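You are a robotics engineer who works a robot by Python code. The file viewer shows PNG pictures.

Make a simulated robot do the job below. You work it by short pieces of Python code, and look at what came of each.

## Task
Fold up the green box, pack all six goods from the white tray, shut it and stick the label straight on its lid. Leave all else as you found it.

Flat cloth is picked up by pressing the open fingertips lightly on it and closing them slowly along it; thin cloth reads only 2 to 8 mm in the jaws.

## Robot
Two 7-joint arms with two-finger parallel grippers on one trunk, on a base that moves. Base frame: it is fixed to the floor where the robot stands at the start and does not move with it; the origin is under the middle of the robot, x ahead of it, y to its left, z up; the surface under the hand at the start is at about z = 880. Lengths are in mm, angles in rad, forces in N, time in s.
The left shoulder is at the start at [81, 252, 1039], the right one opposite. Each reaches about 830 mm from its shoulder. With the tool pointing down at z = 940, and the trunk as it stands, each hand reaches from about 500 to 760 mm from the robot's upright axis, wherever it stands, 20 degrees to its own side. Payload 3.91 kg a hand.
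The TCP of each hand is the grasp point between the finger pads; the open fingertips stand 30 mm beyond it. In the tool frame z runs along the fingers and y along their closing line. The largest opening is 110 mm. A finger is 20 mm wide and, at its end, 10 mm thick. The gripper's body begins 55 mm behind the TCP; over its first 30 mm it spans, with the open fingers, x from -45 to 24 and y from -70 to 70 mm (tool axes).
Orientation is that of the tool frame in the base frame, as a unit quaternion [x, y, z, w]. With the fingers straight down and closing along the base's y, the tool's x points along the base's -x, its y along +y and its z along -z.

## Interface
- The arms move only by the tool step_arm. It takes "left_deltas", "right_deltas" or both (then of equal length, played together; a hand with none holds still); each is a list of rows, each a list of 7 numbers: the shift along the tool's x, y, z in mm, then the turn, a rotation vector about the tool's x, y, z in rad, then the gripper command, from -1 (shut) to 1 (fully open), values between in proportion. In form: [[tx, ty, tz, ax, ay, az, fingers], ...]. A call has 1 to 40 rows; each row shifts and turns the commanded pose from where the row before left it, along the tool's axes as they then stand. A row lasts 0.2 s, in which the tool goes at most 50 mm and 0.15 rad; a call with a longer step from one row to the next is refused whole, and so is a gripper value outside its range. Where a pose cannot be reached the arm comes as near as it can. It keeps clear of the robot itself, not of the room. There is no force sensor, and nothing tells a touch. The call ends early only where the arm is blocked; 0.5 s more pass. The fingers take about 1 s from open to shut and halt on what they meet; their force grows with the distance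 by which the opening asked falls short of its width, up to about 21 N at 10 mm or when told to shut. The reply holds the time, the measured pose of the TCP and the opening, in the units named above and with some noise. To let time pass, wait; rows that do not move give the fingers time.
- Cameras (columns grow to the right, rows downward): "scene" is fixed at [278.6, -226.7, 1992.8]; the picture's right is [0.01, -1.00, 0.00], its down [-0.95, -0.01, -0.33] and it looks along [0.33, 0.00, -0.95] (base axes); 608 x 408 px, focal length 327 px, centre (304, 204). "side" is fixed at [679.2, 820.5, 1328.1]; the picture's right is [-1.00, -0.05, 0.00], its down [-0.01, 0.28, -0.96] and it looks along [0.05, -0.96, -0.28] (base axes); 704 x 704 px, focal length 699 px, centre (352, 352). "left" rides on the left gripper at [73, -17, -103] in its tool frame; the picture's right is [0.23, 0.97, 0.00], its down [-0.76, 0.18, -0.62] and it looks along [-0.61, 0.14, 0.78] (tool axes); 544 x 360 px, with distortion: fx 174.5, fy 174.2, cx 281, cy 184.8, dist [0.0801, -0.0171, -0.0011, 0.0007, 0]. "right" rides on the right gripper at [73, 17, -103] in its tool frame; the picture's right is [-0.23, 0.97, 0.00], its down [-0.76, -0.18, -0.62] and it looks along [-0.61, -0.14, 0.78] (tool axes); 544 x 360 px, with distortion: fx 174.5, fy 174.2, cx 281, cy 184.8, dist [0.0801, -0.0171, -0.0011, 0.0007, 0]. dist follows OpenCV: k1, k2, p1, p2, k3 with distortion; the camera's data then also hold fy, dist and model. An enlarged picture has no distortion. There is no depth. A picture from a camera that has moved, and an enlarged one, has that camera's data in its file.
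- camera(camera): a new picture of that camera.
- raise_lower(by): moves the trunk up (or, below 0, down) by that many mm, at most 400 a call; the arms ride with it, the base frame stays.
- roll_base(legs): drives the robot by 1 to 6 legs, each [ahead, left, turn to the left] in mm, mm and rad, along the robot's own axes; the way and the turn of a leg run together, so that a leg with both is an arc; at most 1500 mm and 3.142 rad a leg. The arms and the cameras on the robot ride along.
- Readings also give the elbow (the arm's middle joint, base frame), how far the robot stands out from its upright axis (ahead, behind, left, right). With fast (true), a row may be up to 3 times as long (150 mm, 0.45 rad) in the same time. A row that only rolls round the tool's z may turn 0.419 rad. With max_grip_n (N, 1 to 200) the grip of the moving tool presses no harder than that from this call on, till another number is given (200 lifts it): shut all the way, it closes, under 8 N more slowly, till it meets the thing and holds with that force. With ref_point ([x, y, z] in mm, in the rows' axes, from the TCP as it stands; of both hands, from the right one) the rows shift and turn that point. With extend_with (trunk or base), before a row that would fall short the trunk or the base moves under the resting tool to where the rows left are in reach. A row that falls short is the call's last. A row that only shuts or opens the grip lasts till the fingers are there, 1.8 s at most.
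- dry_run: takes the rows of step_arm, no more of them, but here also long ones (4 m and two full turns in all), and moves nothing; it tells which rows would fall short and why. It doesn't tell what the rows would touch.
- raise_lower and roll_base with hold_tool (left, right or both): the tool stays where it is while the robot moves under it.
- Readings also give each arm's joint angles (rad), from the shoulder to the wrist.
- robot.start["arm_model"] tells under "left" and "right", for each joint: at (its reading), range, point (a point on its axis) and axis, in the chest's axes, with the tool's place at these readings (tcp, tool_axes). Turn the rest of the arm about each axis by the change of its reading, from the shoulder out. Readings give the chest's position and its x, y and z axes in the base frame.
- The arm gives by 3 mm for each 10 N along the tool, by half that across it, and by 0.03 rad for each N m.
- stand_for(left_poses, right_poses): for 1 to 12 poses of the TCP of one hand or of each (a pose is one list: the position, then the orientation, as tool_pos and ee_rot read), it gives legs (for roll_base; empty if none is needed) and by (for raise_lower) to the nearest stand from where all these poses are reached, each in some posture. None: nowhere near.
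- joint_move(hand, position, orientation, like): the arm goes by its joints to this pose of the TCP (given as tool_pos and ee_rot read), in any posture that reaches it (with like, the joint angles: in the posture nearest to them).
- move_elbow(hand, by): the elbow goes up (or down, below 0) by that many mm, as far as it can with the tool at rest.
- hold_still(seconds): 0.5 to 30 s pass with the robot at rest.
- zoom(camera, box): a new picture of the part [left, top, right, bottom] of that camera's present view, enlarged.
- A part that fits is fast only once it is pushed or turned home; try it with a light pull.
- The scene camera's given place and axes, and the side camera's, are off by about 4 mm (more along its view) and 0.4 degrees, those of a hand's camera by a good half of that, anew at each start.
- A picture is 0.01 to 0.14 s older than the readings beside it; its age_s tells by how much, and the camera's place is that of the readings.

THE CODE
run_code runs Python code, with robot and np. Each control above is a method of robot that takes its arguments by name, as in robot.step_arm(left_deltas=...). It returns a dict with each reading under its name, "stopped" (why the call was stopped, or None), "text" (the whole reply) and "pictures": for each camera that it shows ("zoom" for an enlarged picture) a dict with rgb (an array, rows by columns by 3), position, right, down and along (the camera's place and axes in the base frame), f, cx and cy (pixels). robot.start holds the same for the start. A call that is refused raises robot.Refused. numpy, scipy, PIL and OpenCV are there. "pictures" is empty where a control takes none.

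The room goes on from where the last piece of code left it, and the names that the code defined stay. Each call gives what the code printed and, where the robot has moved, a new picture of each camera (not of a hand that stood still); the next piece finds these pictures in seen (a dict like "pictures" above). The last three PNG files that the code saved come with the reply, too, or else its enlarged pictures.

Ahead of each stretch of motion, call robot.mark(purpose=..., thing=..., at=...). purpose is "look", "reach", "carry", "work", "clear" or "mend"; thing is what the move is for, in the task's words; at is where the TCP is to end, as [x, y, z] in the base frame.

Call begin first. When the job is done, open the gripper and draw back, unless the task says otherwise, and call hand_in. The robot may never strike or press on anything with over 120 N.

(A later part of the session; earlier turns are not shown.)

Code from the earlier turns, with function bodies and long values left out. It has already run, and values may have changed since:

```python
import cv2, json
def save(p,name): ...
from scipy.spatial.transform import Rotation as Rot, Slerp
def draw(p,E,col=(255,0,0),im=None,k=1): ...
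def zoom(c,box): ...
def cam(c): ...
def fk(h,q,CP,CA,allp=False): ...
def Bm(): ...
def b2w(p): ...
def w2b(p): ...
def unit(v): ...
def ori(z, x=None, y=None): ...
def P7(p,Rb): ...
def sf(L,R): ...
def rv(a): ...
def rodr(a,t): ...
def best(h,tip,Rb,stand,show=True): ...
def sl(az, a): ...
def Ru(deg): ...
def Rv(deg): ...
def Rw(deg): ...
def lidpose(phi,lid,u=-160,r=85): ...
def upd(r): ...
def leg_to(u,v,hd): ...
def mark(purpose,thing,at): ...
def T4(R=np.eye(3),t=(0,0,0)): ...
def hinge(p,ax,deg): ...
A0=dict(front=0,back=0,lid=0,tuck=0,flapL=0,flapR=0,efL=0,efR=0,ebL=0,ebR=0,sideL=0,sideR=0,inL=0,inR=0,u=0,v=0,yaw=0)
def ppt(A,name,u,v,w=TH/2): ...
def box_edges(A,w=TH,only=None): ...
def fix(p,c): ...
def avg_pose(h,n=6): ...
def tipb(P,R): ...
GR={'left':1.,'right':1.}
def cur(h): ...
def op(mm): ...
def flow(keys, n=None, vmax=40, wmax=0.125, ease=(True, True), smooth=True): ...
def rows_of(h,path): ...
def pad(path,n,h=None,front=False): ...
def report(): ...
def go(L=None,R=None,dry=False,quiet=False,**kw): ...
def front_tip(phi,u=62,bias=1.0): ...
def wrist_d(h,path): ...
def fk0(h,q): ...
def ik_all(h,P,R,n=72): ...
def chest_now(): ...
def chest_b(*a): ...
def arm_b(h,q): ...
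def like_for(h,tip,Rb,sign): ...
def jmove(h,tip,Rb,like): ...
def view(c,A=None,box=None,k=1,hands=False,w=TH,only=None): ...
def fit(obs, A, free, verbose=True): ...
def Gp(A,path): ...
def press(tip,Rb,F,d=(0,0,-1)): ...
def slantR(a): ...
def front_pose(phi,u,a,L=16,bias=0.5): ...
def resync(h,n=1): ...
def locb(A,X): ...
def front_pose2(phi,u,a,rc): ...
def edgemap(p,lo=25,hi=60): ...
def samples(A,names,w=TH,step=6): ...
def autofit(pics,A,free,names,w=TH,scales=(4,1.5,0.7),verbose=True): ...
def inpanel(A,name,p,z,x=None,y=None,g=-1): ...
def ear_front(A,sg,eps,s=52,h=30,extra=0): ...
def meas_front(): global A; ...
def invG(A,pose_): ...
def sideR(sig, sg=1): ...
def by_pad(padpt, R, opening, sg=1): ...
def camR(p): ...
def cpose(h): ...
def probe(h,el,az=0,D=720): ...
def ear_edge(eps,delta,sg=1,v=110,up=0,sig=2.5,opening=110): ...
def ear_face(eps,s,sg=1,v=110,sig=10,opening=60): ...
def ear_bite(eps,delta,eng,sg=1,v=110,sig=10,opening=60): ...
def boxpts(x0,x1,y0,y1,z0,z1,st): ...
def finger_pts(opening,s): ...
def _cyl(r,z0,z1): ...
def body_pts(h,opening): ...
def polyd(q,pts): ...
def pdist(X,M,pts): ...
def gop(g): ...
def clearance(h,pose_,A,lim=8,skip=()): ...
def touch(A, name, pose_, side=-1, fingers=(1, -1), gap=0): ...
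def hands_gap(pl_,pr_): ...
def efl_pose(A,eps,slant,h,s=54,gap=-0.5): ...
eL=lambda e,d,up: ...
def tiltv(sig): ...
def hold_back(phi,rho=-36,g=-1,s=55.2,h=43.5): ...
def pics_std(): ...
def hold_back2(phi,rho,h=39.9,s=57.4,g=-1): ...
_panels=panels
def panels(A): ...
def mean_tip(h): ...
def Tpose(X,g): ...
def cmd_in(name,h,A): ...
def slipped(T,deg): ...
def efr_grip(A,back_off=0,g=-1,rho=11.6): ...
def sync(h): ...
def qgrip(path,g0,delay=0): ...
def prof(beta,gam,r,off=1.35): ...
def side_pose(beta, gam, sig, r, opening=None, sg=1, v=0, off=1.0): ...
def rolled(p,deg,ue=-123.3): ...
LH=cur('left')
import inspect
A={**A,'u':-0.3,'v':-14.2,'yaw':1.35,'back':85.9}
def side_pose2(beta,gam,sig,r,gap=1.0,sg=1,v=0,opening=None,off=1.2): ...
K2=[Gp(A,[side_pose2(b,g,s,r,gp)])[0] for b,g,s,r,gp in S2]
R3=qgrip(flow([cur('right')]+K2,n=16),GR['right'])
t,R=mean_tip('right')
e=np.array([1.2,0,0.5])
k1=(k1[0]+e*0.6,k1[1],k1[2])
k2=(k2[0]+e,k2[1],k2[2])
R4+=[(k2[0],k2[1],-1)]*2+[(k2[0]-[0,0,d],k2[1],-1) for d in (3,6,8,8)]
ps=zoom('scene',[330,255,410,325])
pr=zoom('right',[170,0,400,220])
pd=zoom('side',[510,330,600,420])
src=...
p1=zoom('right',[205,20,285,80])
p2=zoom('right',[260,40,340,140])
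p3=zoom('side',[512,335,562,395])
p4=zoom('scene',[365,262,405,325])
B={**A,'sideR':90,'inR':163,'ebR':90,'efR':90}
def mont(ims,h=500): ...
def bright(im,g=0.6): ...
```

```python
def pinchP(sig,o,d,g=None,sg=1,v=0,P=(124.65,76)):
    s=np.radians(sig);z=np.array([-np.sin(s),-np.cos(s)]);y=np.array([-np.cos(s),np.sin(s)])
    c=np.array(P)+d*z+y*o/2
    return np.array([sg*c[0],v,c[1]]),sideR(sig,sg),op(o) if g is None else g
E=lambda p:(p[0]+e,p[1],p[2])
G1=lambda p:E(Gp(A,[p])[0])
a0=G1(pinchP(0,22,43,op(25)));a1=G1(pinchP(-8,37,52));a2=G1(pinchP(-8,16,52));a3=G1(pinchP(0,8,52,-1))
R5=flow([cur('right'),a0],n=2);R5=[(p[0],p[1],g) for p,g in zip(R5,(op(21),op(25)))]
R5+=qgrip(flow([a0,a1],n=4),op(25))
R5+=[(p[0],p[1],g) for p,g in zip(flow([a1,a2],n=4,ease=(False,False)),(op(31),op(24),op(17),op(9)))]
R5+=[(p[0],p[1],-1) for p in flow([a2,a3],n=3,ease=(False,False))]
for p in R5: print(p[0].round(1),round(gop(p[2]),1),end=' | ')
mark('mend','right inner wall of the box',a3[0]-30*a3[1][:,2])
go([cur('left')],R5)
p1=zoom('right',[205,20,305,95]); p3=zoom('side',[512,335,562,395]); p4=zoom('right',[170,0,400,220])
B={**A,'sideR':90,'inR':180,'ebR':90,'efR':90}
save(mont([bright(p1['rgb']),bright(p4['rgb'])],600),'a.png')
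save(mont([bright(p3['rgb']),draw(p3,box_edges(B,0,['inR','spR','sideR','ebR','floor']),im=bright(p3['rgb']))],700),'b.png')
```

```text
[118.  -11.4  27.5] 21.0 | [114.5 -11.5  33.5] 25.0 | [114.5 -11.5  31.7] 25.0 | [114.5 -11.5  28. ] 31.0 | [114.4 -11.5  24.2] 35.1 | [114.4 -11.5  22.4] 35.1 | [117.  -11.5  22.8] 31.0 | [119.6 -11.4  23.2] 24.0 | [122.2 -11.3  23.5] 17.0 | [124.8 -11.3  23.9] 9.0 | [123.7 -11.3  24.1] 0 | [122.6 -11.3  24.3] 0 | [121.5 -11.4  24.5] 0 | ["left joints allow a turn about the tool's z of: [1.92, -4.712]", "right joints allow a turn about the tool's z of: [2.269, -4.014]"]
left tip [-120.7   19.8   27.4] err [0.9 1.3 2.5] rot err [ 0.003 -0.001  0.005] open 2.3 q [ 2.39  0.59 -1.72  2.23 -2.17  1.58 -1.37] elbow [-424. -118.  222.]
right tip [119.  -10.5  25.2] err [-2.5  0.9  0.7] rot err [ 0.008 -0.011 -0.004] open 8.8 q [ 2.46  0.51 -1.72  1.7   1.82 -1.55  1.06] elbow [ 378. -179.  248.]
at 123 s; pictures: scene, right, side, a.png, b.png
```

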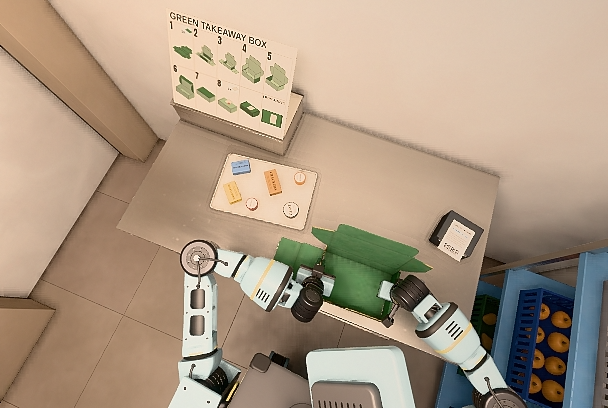

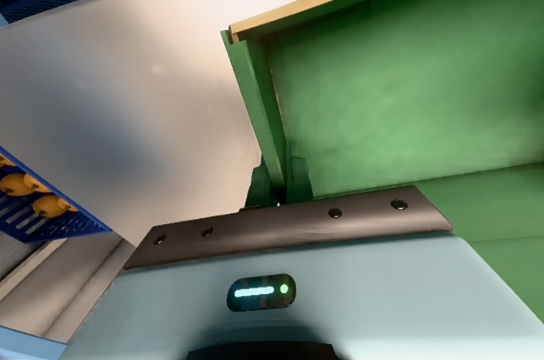

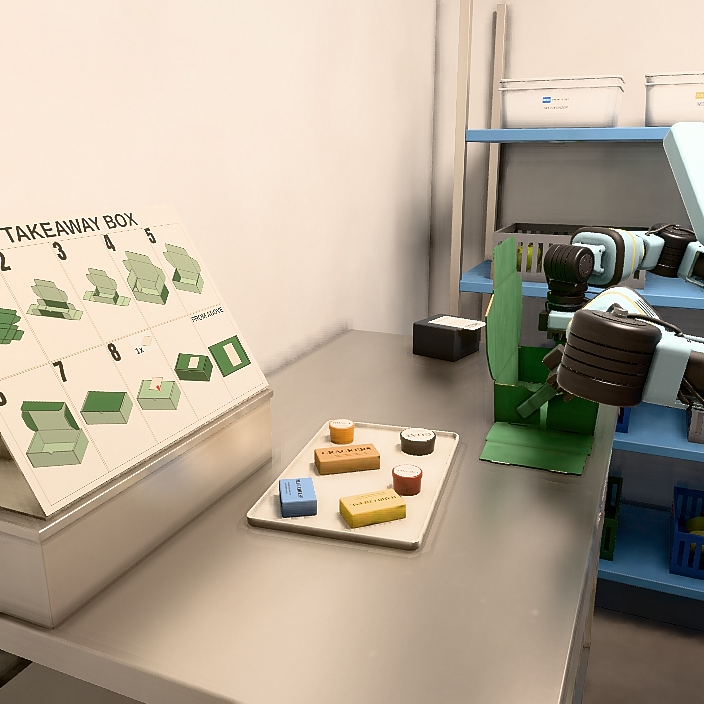

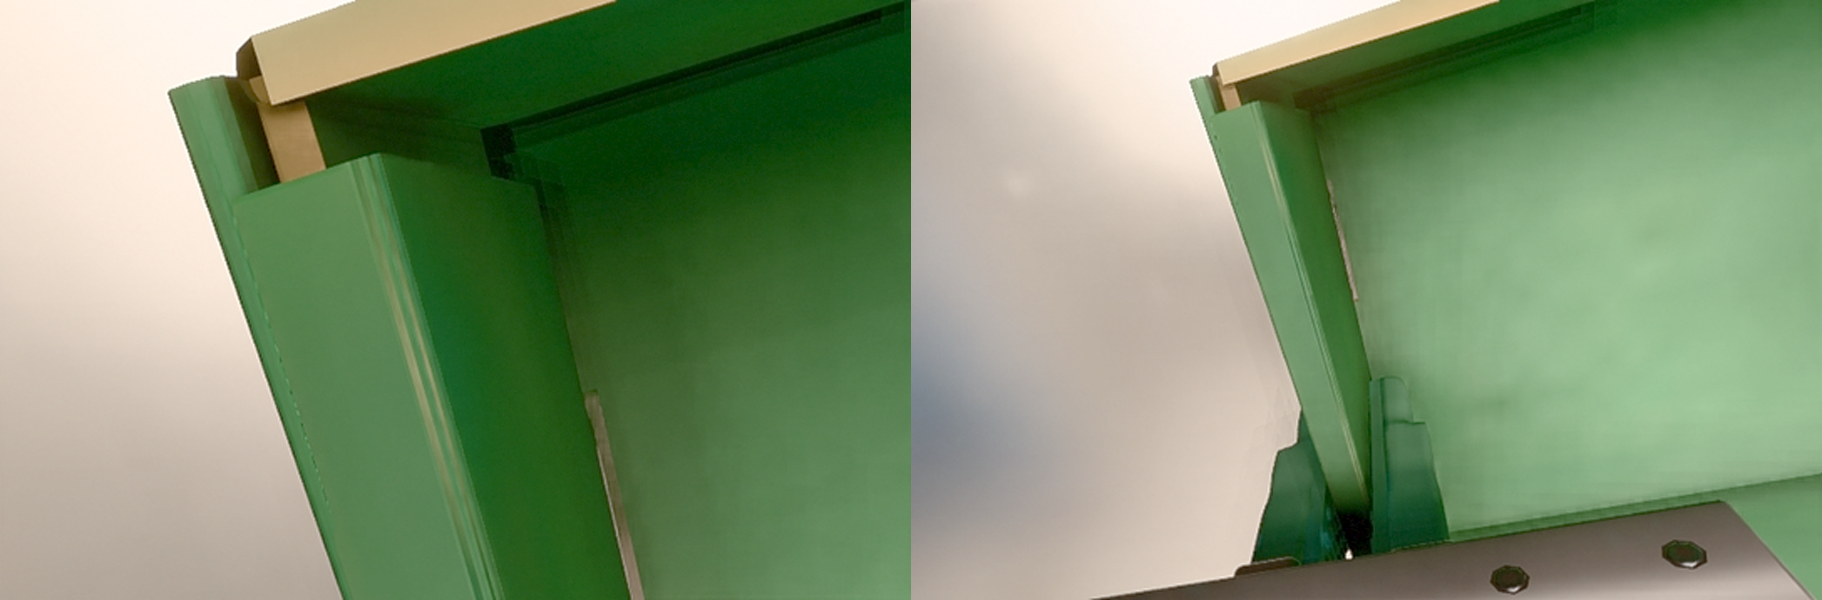

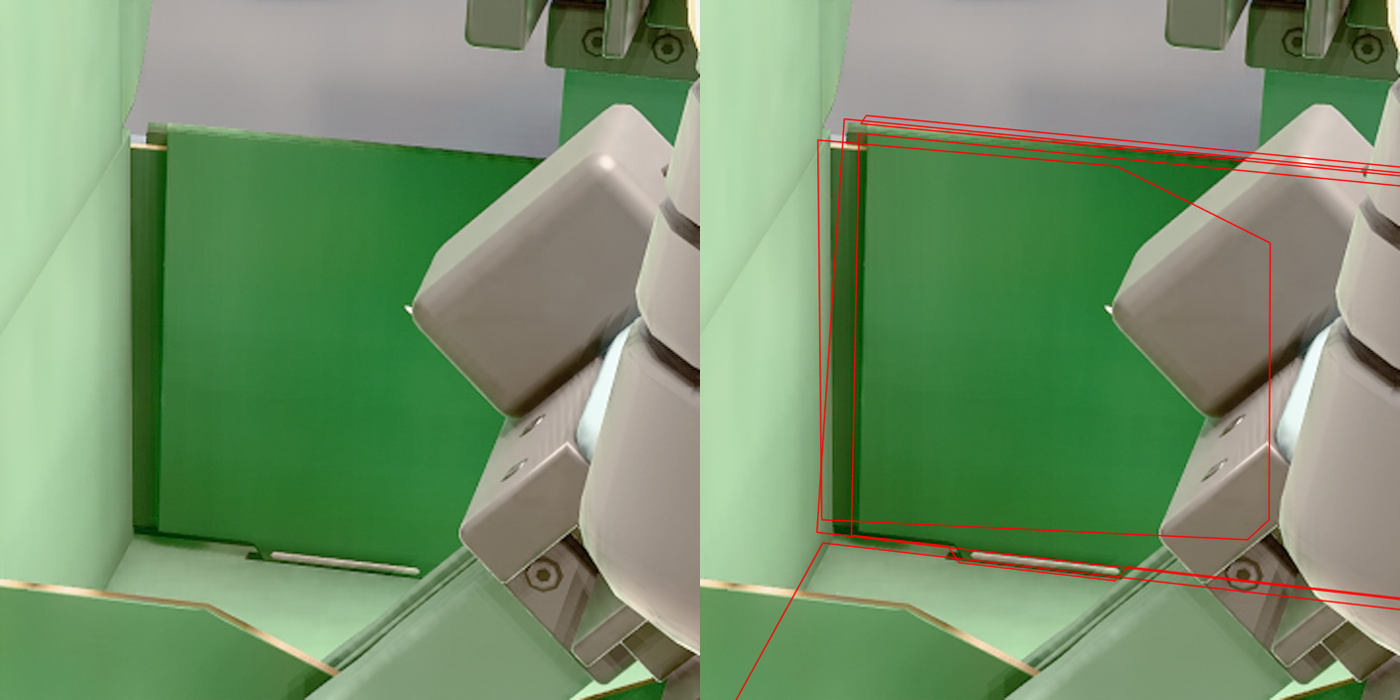

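```python
t0,R0,_=cur('right')
R6=[(t0-[0,0,d],R0,g) for d,g in ((1,op(4.3)),(4,op(4.3)),(7,op(4.3)),(9,op(4.3)),(11,-1),(14,-1),(16,-1))]
mark('work','right inner wall of the box',t0-30*R0[:,2]-[0,0,8])
go([cur('left')],R6)
p1=zoom('right',[205,10,305,85]); p3=zoom('side',[512,335,562,395]); p4=zoom('right',[170,0,400,220])
save(mont([bright(p1['rgb']),bright(p4['rgb'])],600),'a.png')
save(mont([bright(p3['rgb']),draw(p3,box_edges(B,0,['inR','spR','sideR','ebR','floor']),im=bright(p3['rgb']))],700),'b.png')
```

```text
["left joints allow a turn about the tool's z of: [1.92, -4.712]", "right joints allow a turn about the tool's z of: [1.92, -4.014]"]
left tip [-121.    19.8   27.4] err [0.6 1.3 2.5] rot err [ 0.003 -0.001  0.005] open 2.3 q [ 2.39  0.59 -1.72  2.23 -2.17  1.58 -1.37] elbow [-424. -118.  222.]
right tip [120.5  -9.8  18.3] err [-1.   1.6  9.8] rot err [ 0.017 -0.003  0.   ] open 9.8 q [ 2.44  0.52 -1.71  1.71  1.8  -1.53  1.06] elbow [ 378. -181.  238.]
at 125 s; pictures: scene, right, side, a.png, b.png
```

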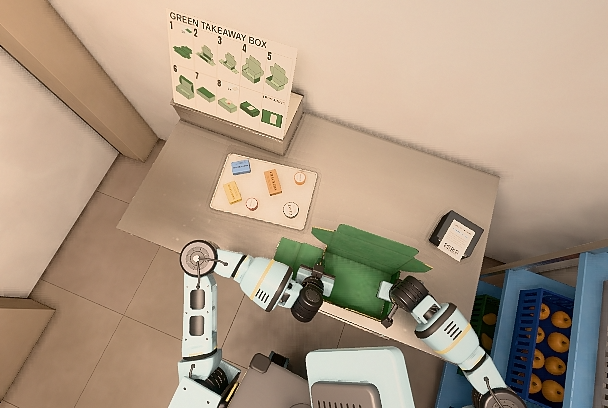

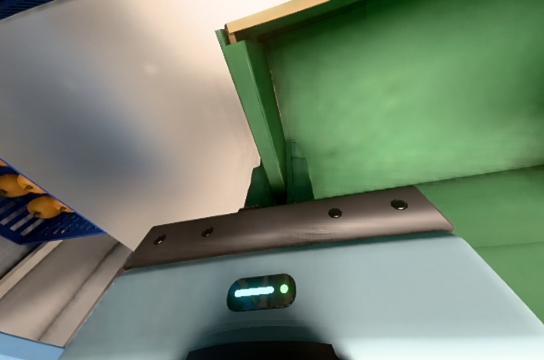

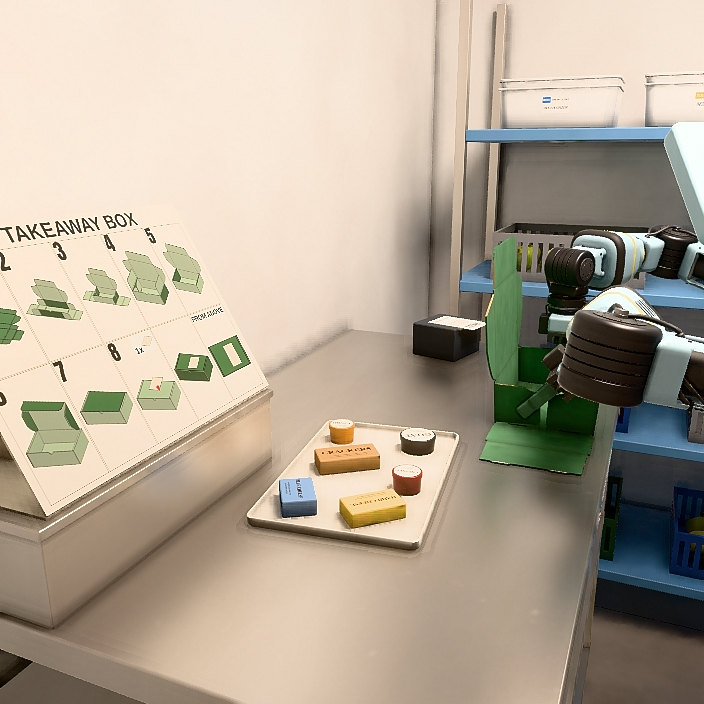

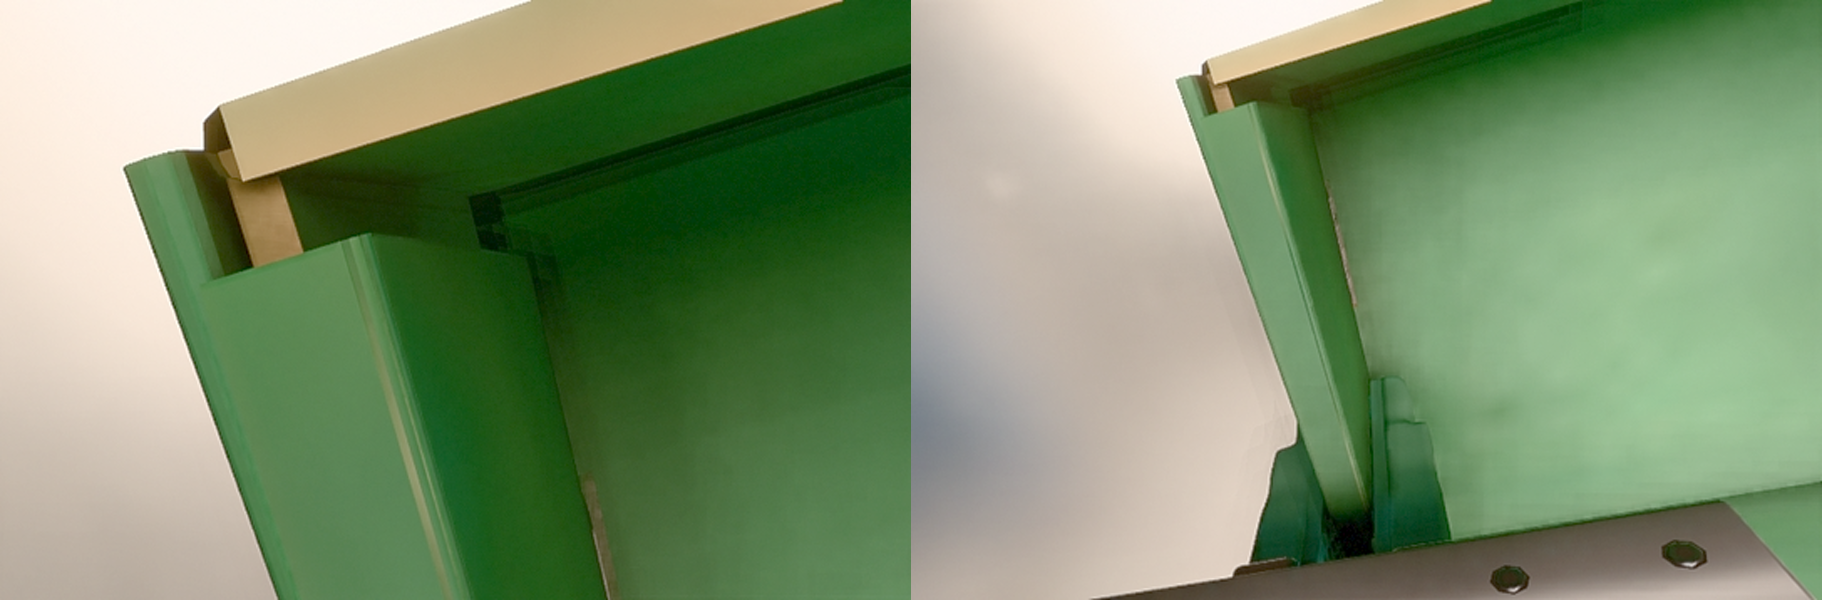

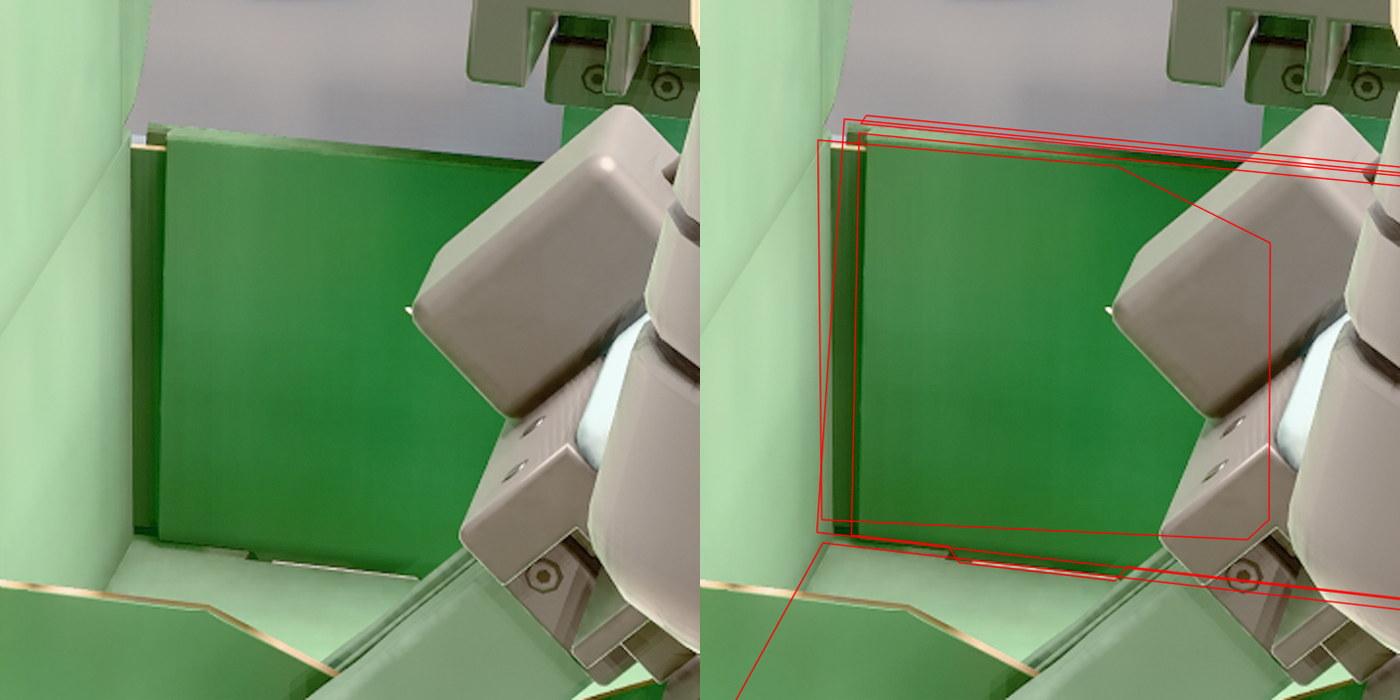

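```python
A={**A,'sideR':90,'inR':180,'ebR':90,'efR':90}
t0,R0,_=cur('right');RH=(np.array([121.6,-10.9,17.6]),R0,-1)
Y=Rw(A['yaw'])
l0=(LH[0]+[0,0.5,0.5],LH[1],op(20))
l1=(np.array([-122.5,-12,96]),Y@ori([0.12,0.55,-0.83],x=[0,-1,-0.3]),op(20))
l2=(np.array([-205,-19,106]),Y@ori([0.45,0.25,-0.85],x=[0,-1,-0.1]),op(8))
l3=(np.array([-292,-21,68]),Y@sideR(50,-1),-1)
l4=(np.array([-297,-21,20]),Y@sideR(52,-1),-1)
L7=[l0]+qgrip(flow([l0,l1,l2,l3,l4],n=14),op(20))
R7=[RH]*8+flow([RH,rolled(RH,6,123.3)],n=5)
R7=pad(R7,len(L7))
for i,(p,q) in enumerate(zip(L7,R7)):
    lift=246.6*np.sin(Rot.from_matrix(q[1]@RH[1].T).magnitude())
    print(i,p[0].round(0),round(gop(p[2])),round(lift),clearance('left',p,{**A,'liftL':lift},lim=10))
t=go(L7,R7,dry=True)
```

```text
0 [-122.   19.   25.] 20 0 {'f+:efL': 6.8, 'f+:ebL': 8.7, 'f-:ebL': 8.6, 'body:front': 9.5, 'body:efL': -0.4}
1 [-122.   13.   40.] 20 0 {'f+:efL': 8.2, 'f+:ebL': 8.8, 'f-:ebL': 7.9}
2 [-122.    0.   68.] 20 0 {'f+:ebL': 9.1, 'f-:ebL': 8.1}
3 [-122.  -11.   94.] 20 0 {}
4 [-127.  -14.   99.] 20 0 {}
5 [-145.  -16.  103.] 15 0 {}
6 [-169.  -18.  105.] 15 0 {}
7 [-194.  -19.  106.] 9 0 {}
8 [-216.  -19.  105.] 9 3 {}
9 [-241.  -20.  100.] 5 9 {}
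10 [-266.  -21.   91.] 5 17 {}
11 [-285.  -21.   79.] 1 23 {}
12 [-294.  -21.   62.] 0 26 {}
13 [-297.  -21.   35.] 0 26 {}
14 [-297.  -21.   20.] 0 26 {}
left 15 rows, max 32.0 0.111
right 15 rows, max 9.1 0.033
every row is in reach
at 125 s; pictures: scene, side
```

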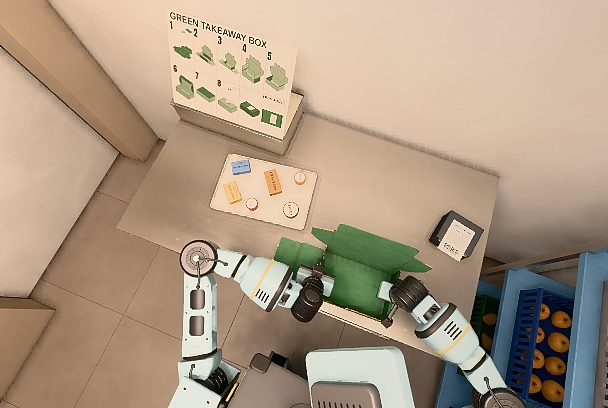

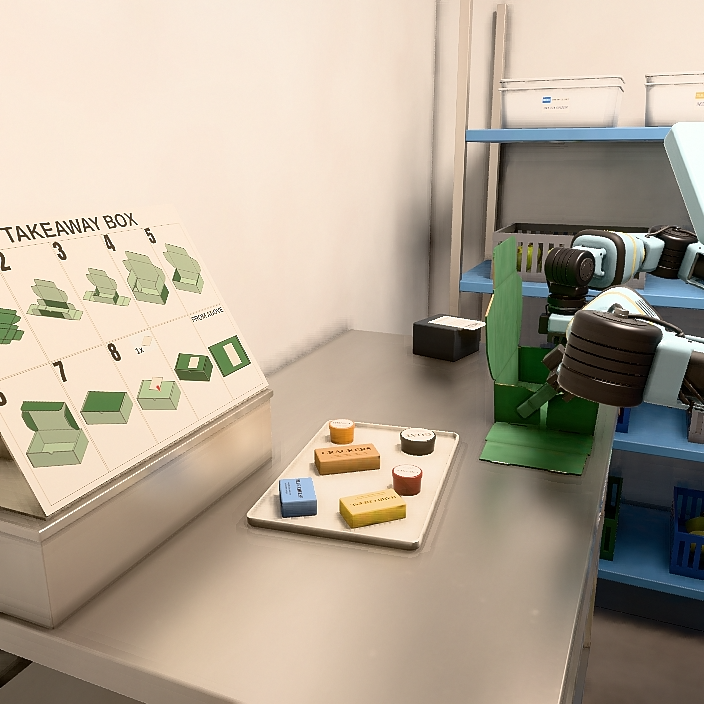

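```python
mark('reach','left side wall of the box',l4[0]-30*l4[1][:,2])
go(L7,R7)
B={**A,'liftL':25.8}
ps=zoom('scene',[265,215,440,335]); pd=zoom('side',[450,290,630,480]); pl=cam('left')
B=autofit([ps,pd],B,['u','v','yaw','liftL','front','back','efL','ebL','sideL'],['inL','sideL','front','tuck','flapR','flapL','efL','ebL'])
save(draw(ps,box_edges(B)),'a.png');save(draw(pd,box_edges(B)),'b.png');save(draw(pl,box_edges(B,0),k=2),'c.png')
print(mean_tip('left')[0].round(1))
```

```text
["left joints allow a turn about the tool's z of: [0.175, -5.76]", "right joints allow a turn about the tool's z of: [2.269, -4.014]"]
left tip [-297.8  -22.6   20.5] err [-0.8 -1.6  0.5] rot err [0.004 0.006 0.003] open 0.0 q [ 1.93  1.4  -1.33  1.86 -0.79  1.16 -2.74] elbow [-603. -304.  147.]
right tip [122.  -10.2  18.3] err [-1.4  0.7  0.7] rot err [ 0.015 -0.011 -0.003] open 9.1 q [ 2.41  0.58 -1.69  1.73  1.83 -1.48  1.03] elbow [ 393. -189.  235.]
{'u': 0.4, 'v': -16.8, 'yaw': 1.5, 'liftL': 22.0, 'front': 89.5, 'back': 83.9, 'efL': 90.2, 'ebL': 90.4, 'sideL': -0.2} inliers 0.31
[-297.3  -22.5   20. ]
at 129 s; pictures: scene, right, left, side, a.png, b.png, c.png
```

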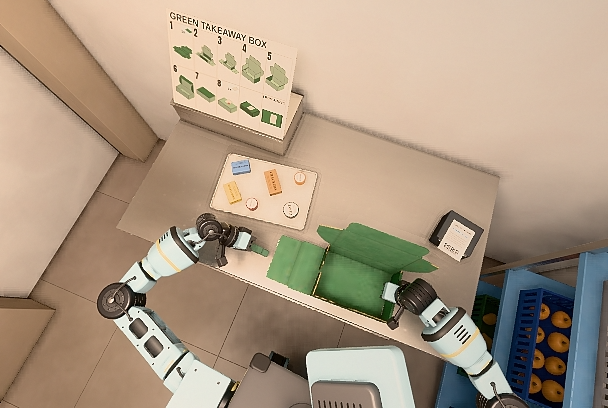

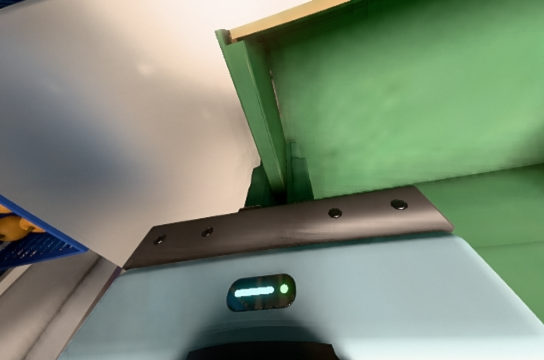

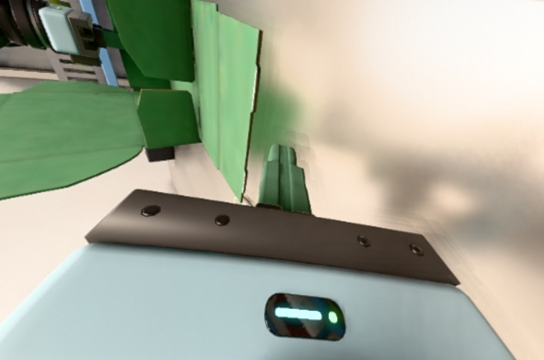

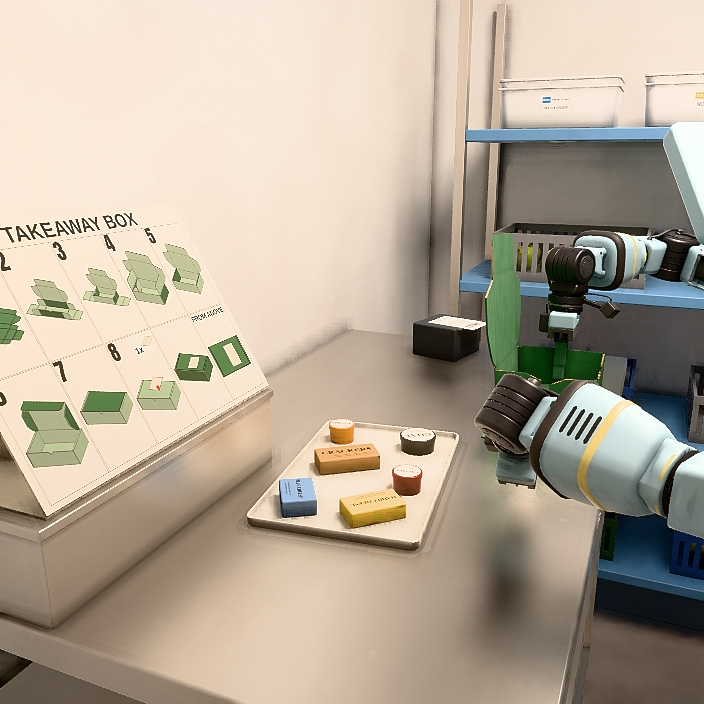

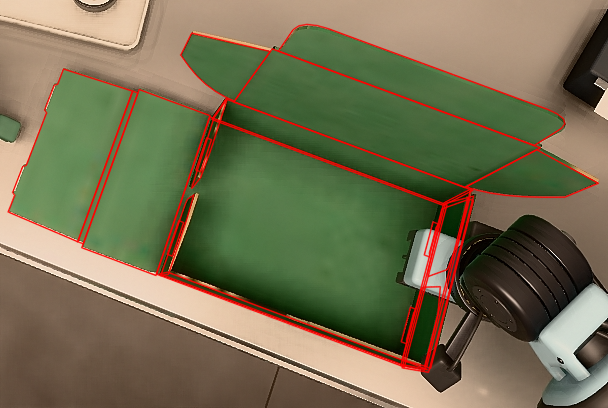

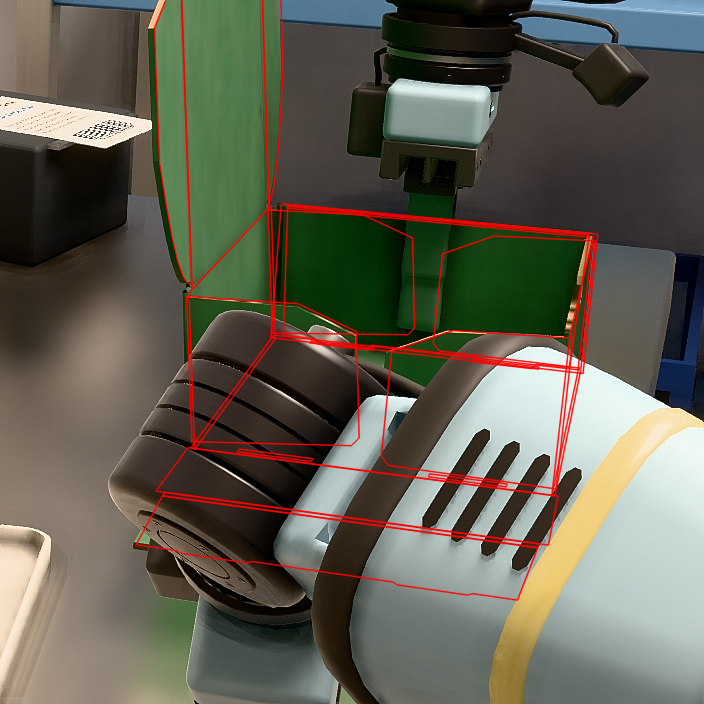

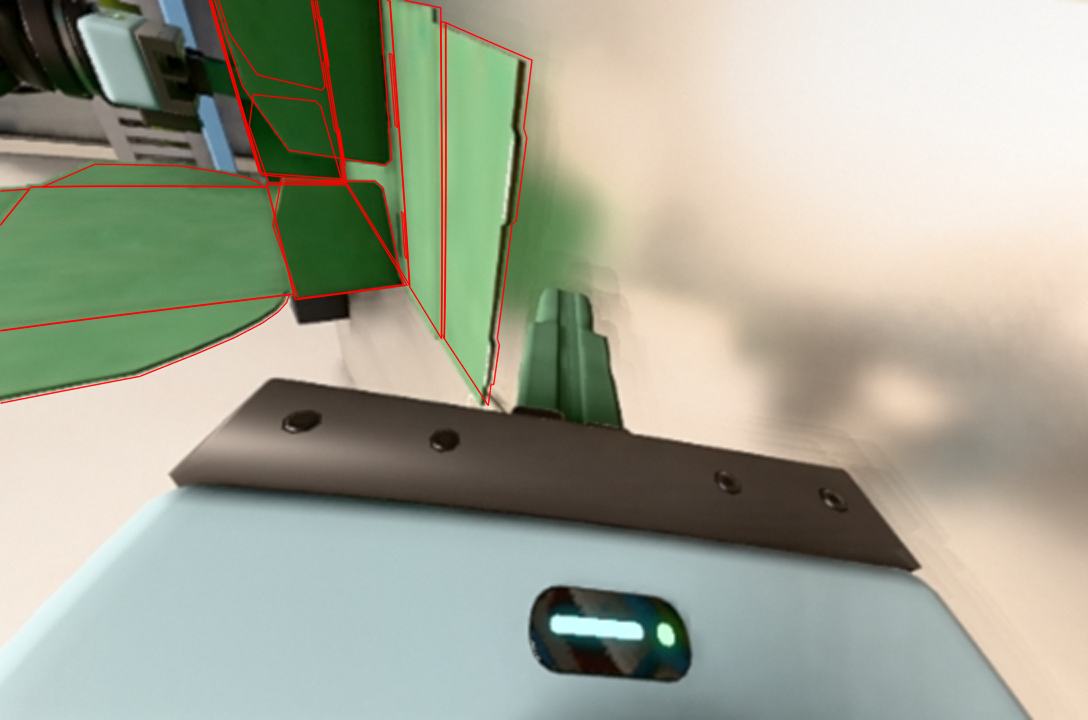

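```python
sync('left')
A={**A,'u':0.2,'v':-15,'yaw':1.45,'back':85,'front':88.5,'efL':89,'ebL':91}
Y=Rw(A['yaw'])
def side_pose3(beta,gam,sig,r,gap=1.0,sg=-1,opening=None,off=1.2):
    S1,S2,C=prof(beta,gam,r,off);s=np.radians(sig);y=np.array([-np.cos(s),np.sin(s)]);psi=beta+gam
    k=np.clip((180-sig-psi)/12+0.5,0,1);pad_=C-8.5*k*y
    if opening is None:
        b=np.radians(beta);n=np.array([np.sin(b),-np.cos(b)]);opening=((pad_-np.array([123.3,1.35]))@n-1.35-gap)/(y@n)
        opening=max(opening,(pad_-np.array([124.65+gap,76]))@y)
    c=pad_-y*opening/2
    return np.array([sg*c[0],0,c[1]]),sideR(sig,sg),op(opening)
SL=[(13,2,55,57,0,0),(30,5,58,57,0,0),(50,8,62,57,0,0),(70,11,64,57,0,35),(88,14,65,56.5,0,68),(90,38,62,50,5,None),(90,60,54,50,2.5,None),(90,90,41,50,1,None),(90,110,29,50.5,0.5,None),(90,130,16,51,0.5,None),(90,145,3,52,0.5,None),(90,157,-8,53,0.3,None)]
KL=[Gp(A,[side_pose3(b,g,s,r,gp,-1,o)])[0] for b,g,s,r,gp,o in SL]
for s_,p in zip(SL,KL): print(s_[:3],p[0].round(1),round(gop(p[2]),1),clearance('left',p,{**A,'sideL':s_[0],'inL':s_[1]},lim=8,skip=('efL','ebL','spL')),hands_gap(p,RH))
k0=(np.array([-263,-21.7,19.5]),Y@sideR(54,-1),-1)
L8=flow([cur('left'),k0],n=3,ease=(True,False))+qgrip(flow([k0]+KL[:6],n=15,ease=(False,True)),-1)
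R8=[cur('right')]*3+flow([cur('right'),RH],n=4)
L9=flow(KL[5:],n=16)
t=go(L8+L9,R8,dry=True)
```

```text
(13, 2, 55) [-261.   -21.6   26. ] 0.0 {'f+:inL': 3.5, 'f-:inL': -1.3} 329.0
(30, 5, 58) [-243.9  -21.2   66. ] 0.0 {'f-:inL': -0.9} 306.0
(50, 8, 62) [-209.2  -20.3  102.9] 0.0 {'f+:inL': 7.2, 'f-:inL': -0.8} 271.0
(70, 11, 64) [-171.3  -19.3  109.2] 35.0 {'f-:inL': -0.6} 225.0
(88, 14, 65) [-132.5  -18.4   98.1] 68.0 {'f-:inL': -0.3} 180.0
(90, 38, 62) [-110.4  -17.8   85.2] 81.0 {'f+:sideL': 5.0, 'f-:inL': -0.1} 153.0
(90, 60, 54) [-102.2  -17.6   72.5] 84.0 {'f+:sideL': 2.5, 'f-:inL': -0.1} 138.0
(90, 90, 41) [-97.3 -17.5  56.2] 74.6 {'f+:sideL': 1.0, 'f-:inL': -0.1} 129.0
(90, 110, 29) [-97.8 -17.5  47.6] 62.1 {'f+:sideL': 0.5, 'f-:inL': -0.1} 133.0
(90, 130, 16) [-101.5  -17.6   39.3] 48.6 {'f+:sideL': 0.5, 'f-:inL': -0.1} 137.0
(90, 145, 3) [-105.9  -17.7   34.3] 38.1 {'f+:sideL': 0.5, 'f-:inL': -0.1} 120.0
(90, 157, -8) [-113.2  -17.9   30.8] 35.3 {'f+:sideL': 0.4, 'f+:inL': 5.8, 'f-:inL': -0.1} 105.0
left 34 rows, max 16.0 0.086
right 34 rows, max 1.7 0.036
every row is in reach
at 129 s; pictures: scene, side
```

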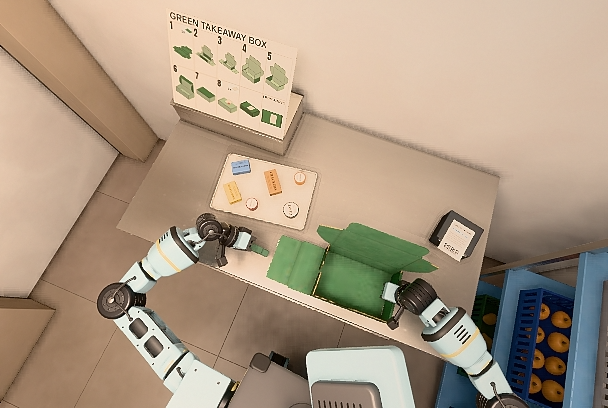

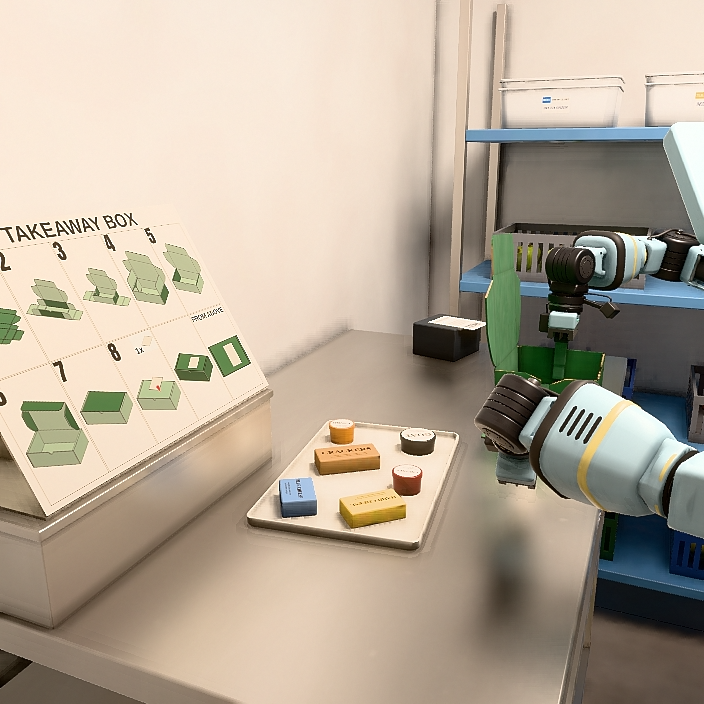

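```python
mark('work','left side wall of the box',KL[5][0]-30*KL[5][1][:,2])
go(L8,R8)
B={**A,'sideL':90,'inL':38,'efL':90,'ebL':90}
ps=zoom('scene',[290,215,440,335]); pd=zoom('side',[470,270,630,460]); pl=cam('left')
B=autofit([ps,pd],B,['u','v','yaw','inL','back'],['inL','front','tuck','flapR','flapL'])
o_=['floor','front','back','inL','sideL','spL','lid','tuck']
save(draw(ps,box_edges(B,only=o_)),'a.png');save(draw(pd,box_edges(B,only=o_)),'b.png');save(draw(pl,box_edges(B,0,['inL','sideL','spL']),k=2),'c.png')
print(mean_tip('left')[0].round(1))
```

```text
["left joints allow a turn about the tool's z of: [0.698, -5.061]", "right joints allow a turn about the tool's z of: [2.269, -4.014]"]
left tip [-110.1  -14.9   83.8] err [ 0.3  2.9 -1.4] rot err [ 0.001 -0.005 -0.003] open 78.9 q [ 2.12  1.07 -1.44  1.99 -0.85  0.78 -2.38] elbow [-548. -211.  154.]
right tip [120.  -10.7  17.8] err [-1.6  0.2  0.2] rot err [ 0.013 -0.002 -0.002] open 9.1 q [ 2.46  0.52 -1.73  1.71  1.82 -1.52  1.06] elbow [ 379. -182.  246.]
{'u': -0.1, 'v': -15.4, 'yaw': 1.4, 'inL': 35.2, 'back': 84.2} inliers 0.33
[-110.7  -15.3   84.9]
at 133 s; pictures: scene, right, left, side, a.png, b.png, c.png
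```

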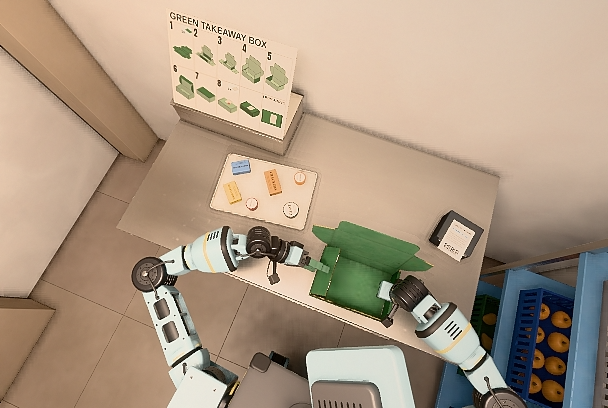

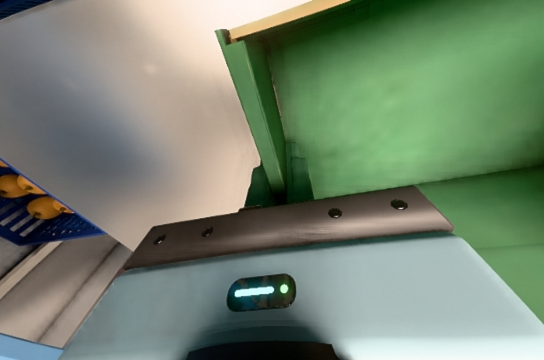

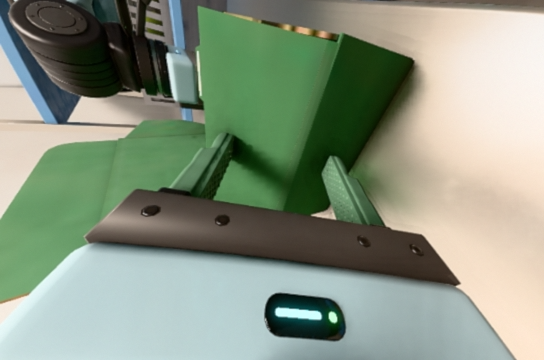

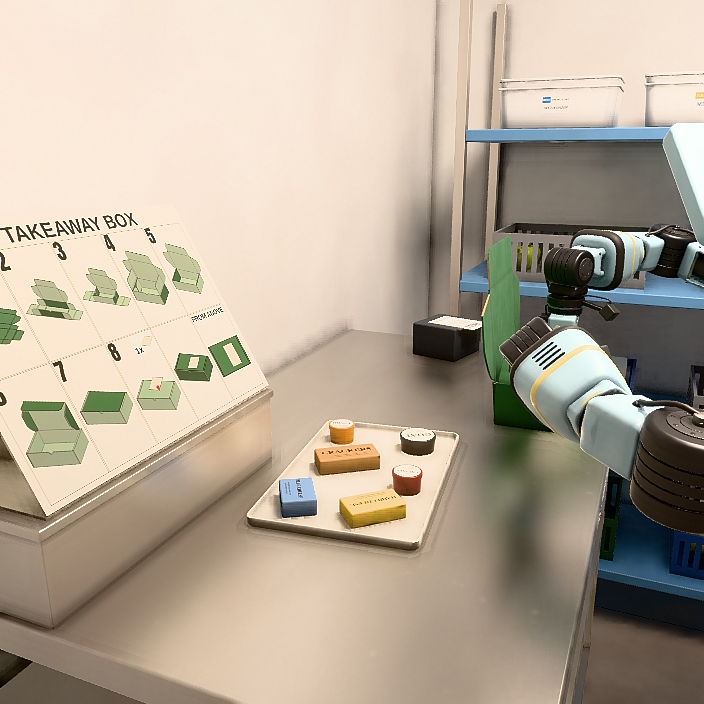

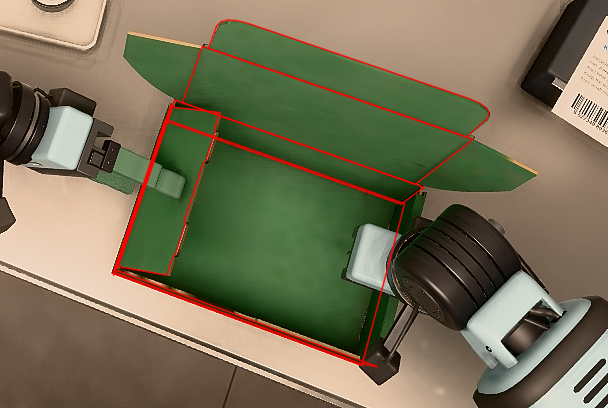

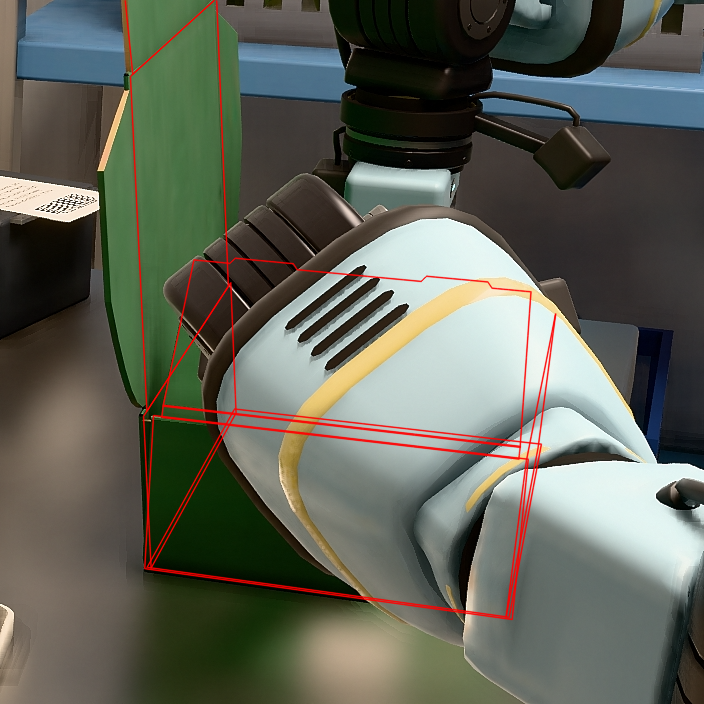

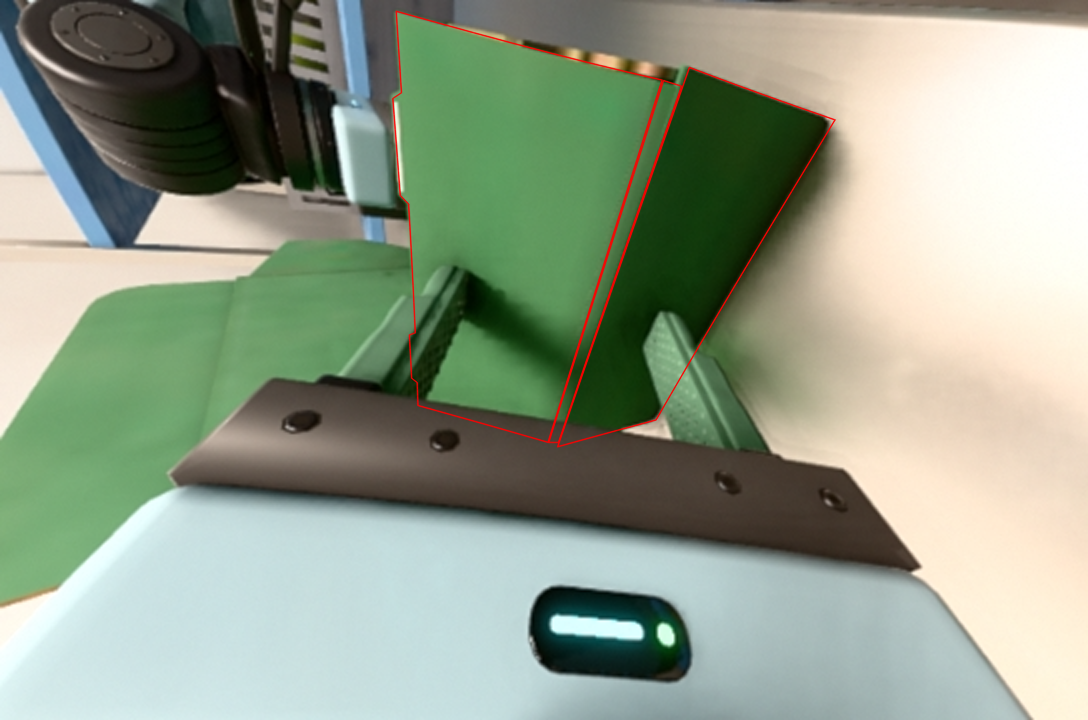

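```python
L9=qgrip(flow([cur('left')]+KL[6:],n=15),GR['left'])
mark('work','left inner wall of the box',KL[-1][0]-30*KL[-1][1][:,2])
go(L9,[cur('right')])
A={**A,'u':-0.1,'v':-15.3,'yaw':1.4,'back':84.3}
B={**A,'sideL':90,'inL':157,'efL':90,'ebL':90}
ps=zoom('scene',[290,215,440,335]); pl=zoom('left',[170,0,400,220]); pr=zoom('right',[420,60,544,200])
save(draw(ps,box_edges(B,only=o_)),'a.png');save(draw(pl,box_edges(B,0,['inL','sideL','spL']),im=bright(pl['rgb'])),'c.png');save(draw(pr,box_edges(B,0,['inL']),im=bright(pr['rgb'])),'b.png')
print(mean_tip('left')[0].round(1),cur('left')[0].round(1))
```

```text
["left joints allow a turn about the tool's z of: [1.222, -4.887]", "right joints allow a turn about the tool's z of: [2.269, -4.014]"]
left tip [-111.8  -14.6   29.5] err [ 1.4  3.2 -1.3] rot err [ 0.001 -0.001  0.004] open 38.3 q [ 2.57  0.42 -1.82  1.73 -1.24  1.58 -1.79] elbow [-374. -118.  275.]
right tip [120.2 -10.8  17.8] err [-1.4  0.1  0.2] rot err [ 0.013 -0.002 -0.002] open 9.1 q [ 2.46  0.52 -1.73  1.71  1.82 -1.52  1.06] elbow [ 376. -180.  242.]
[-112.   -14.6   29.9] [-113.2  -17.9   30.8]
at 136 s; pictures: scene, left, side, a.png, c.png, b.png
```

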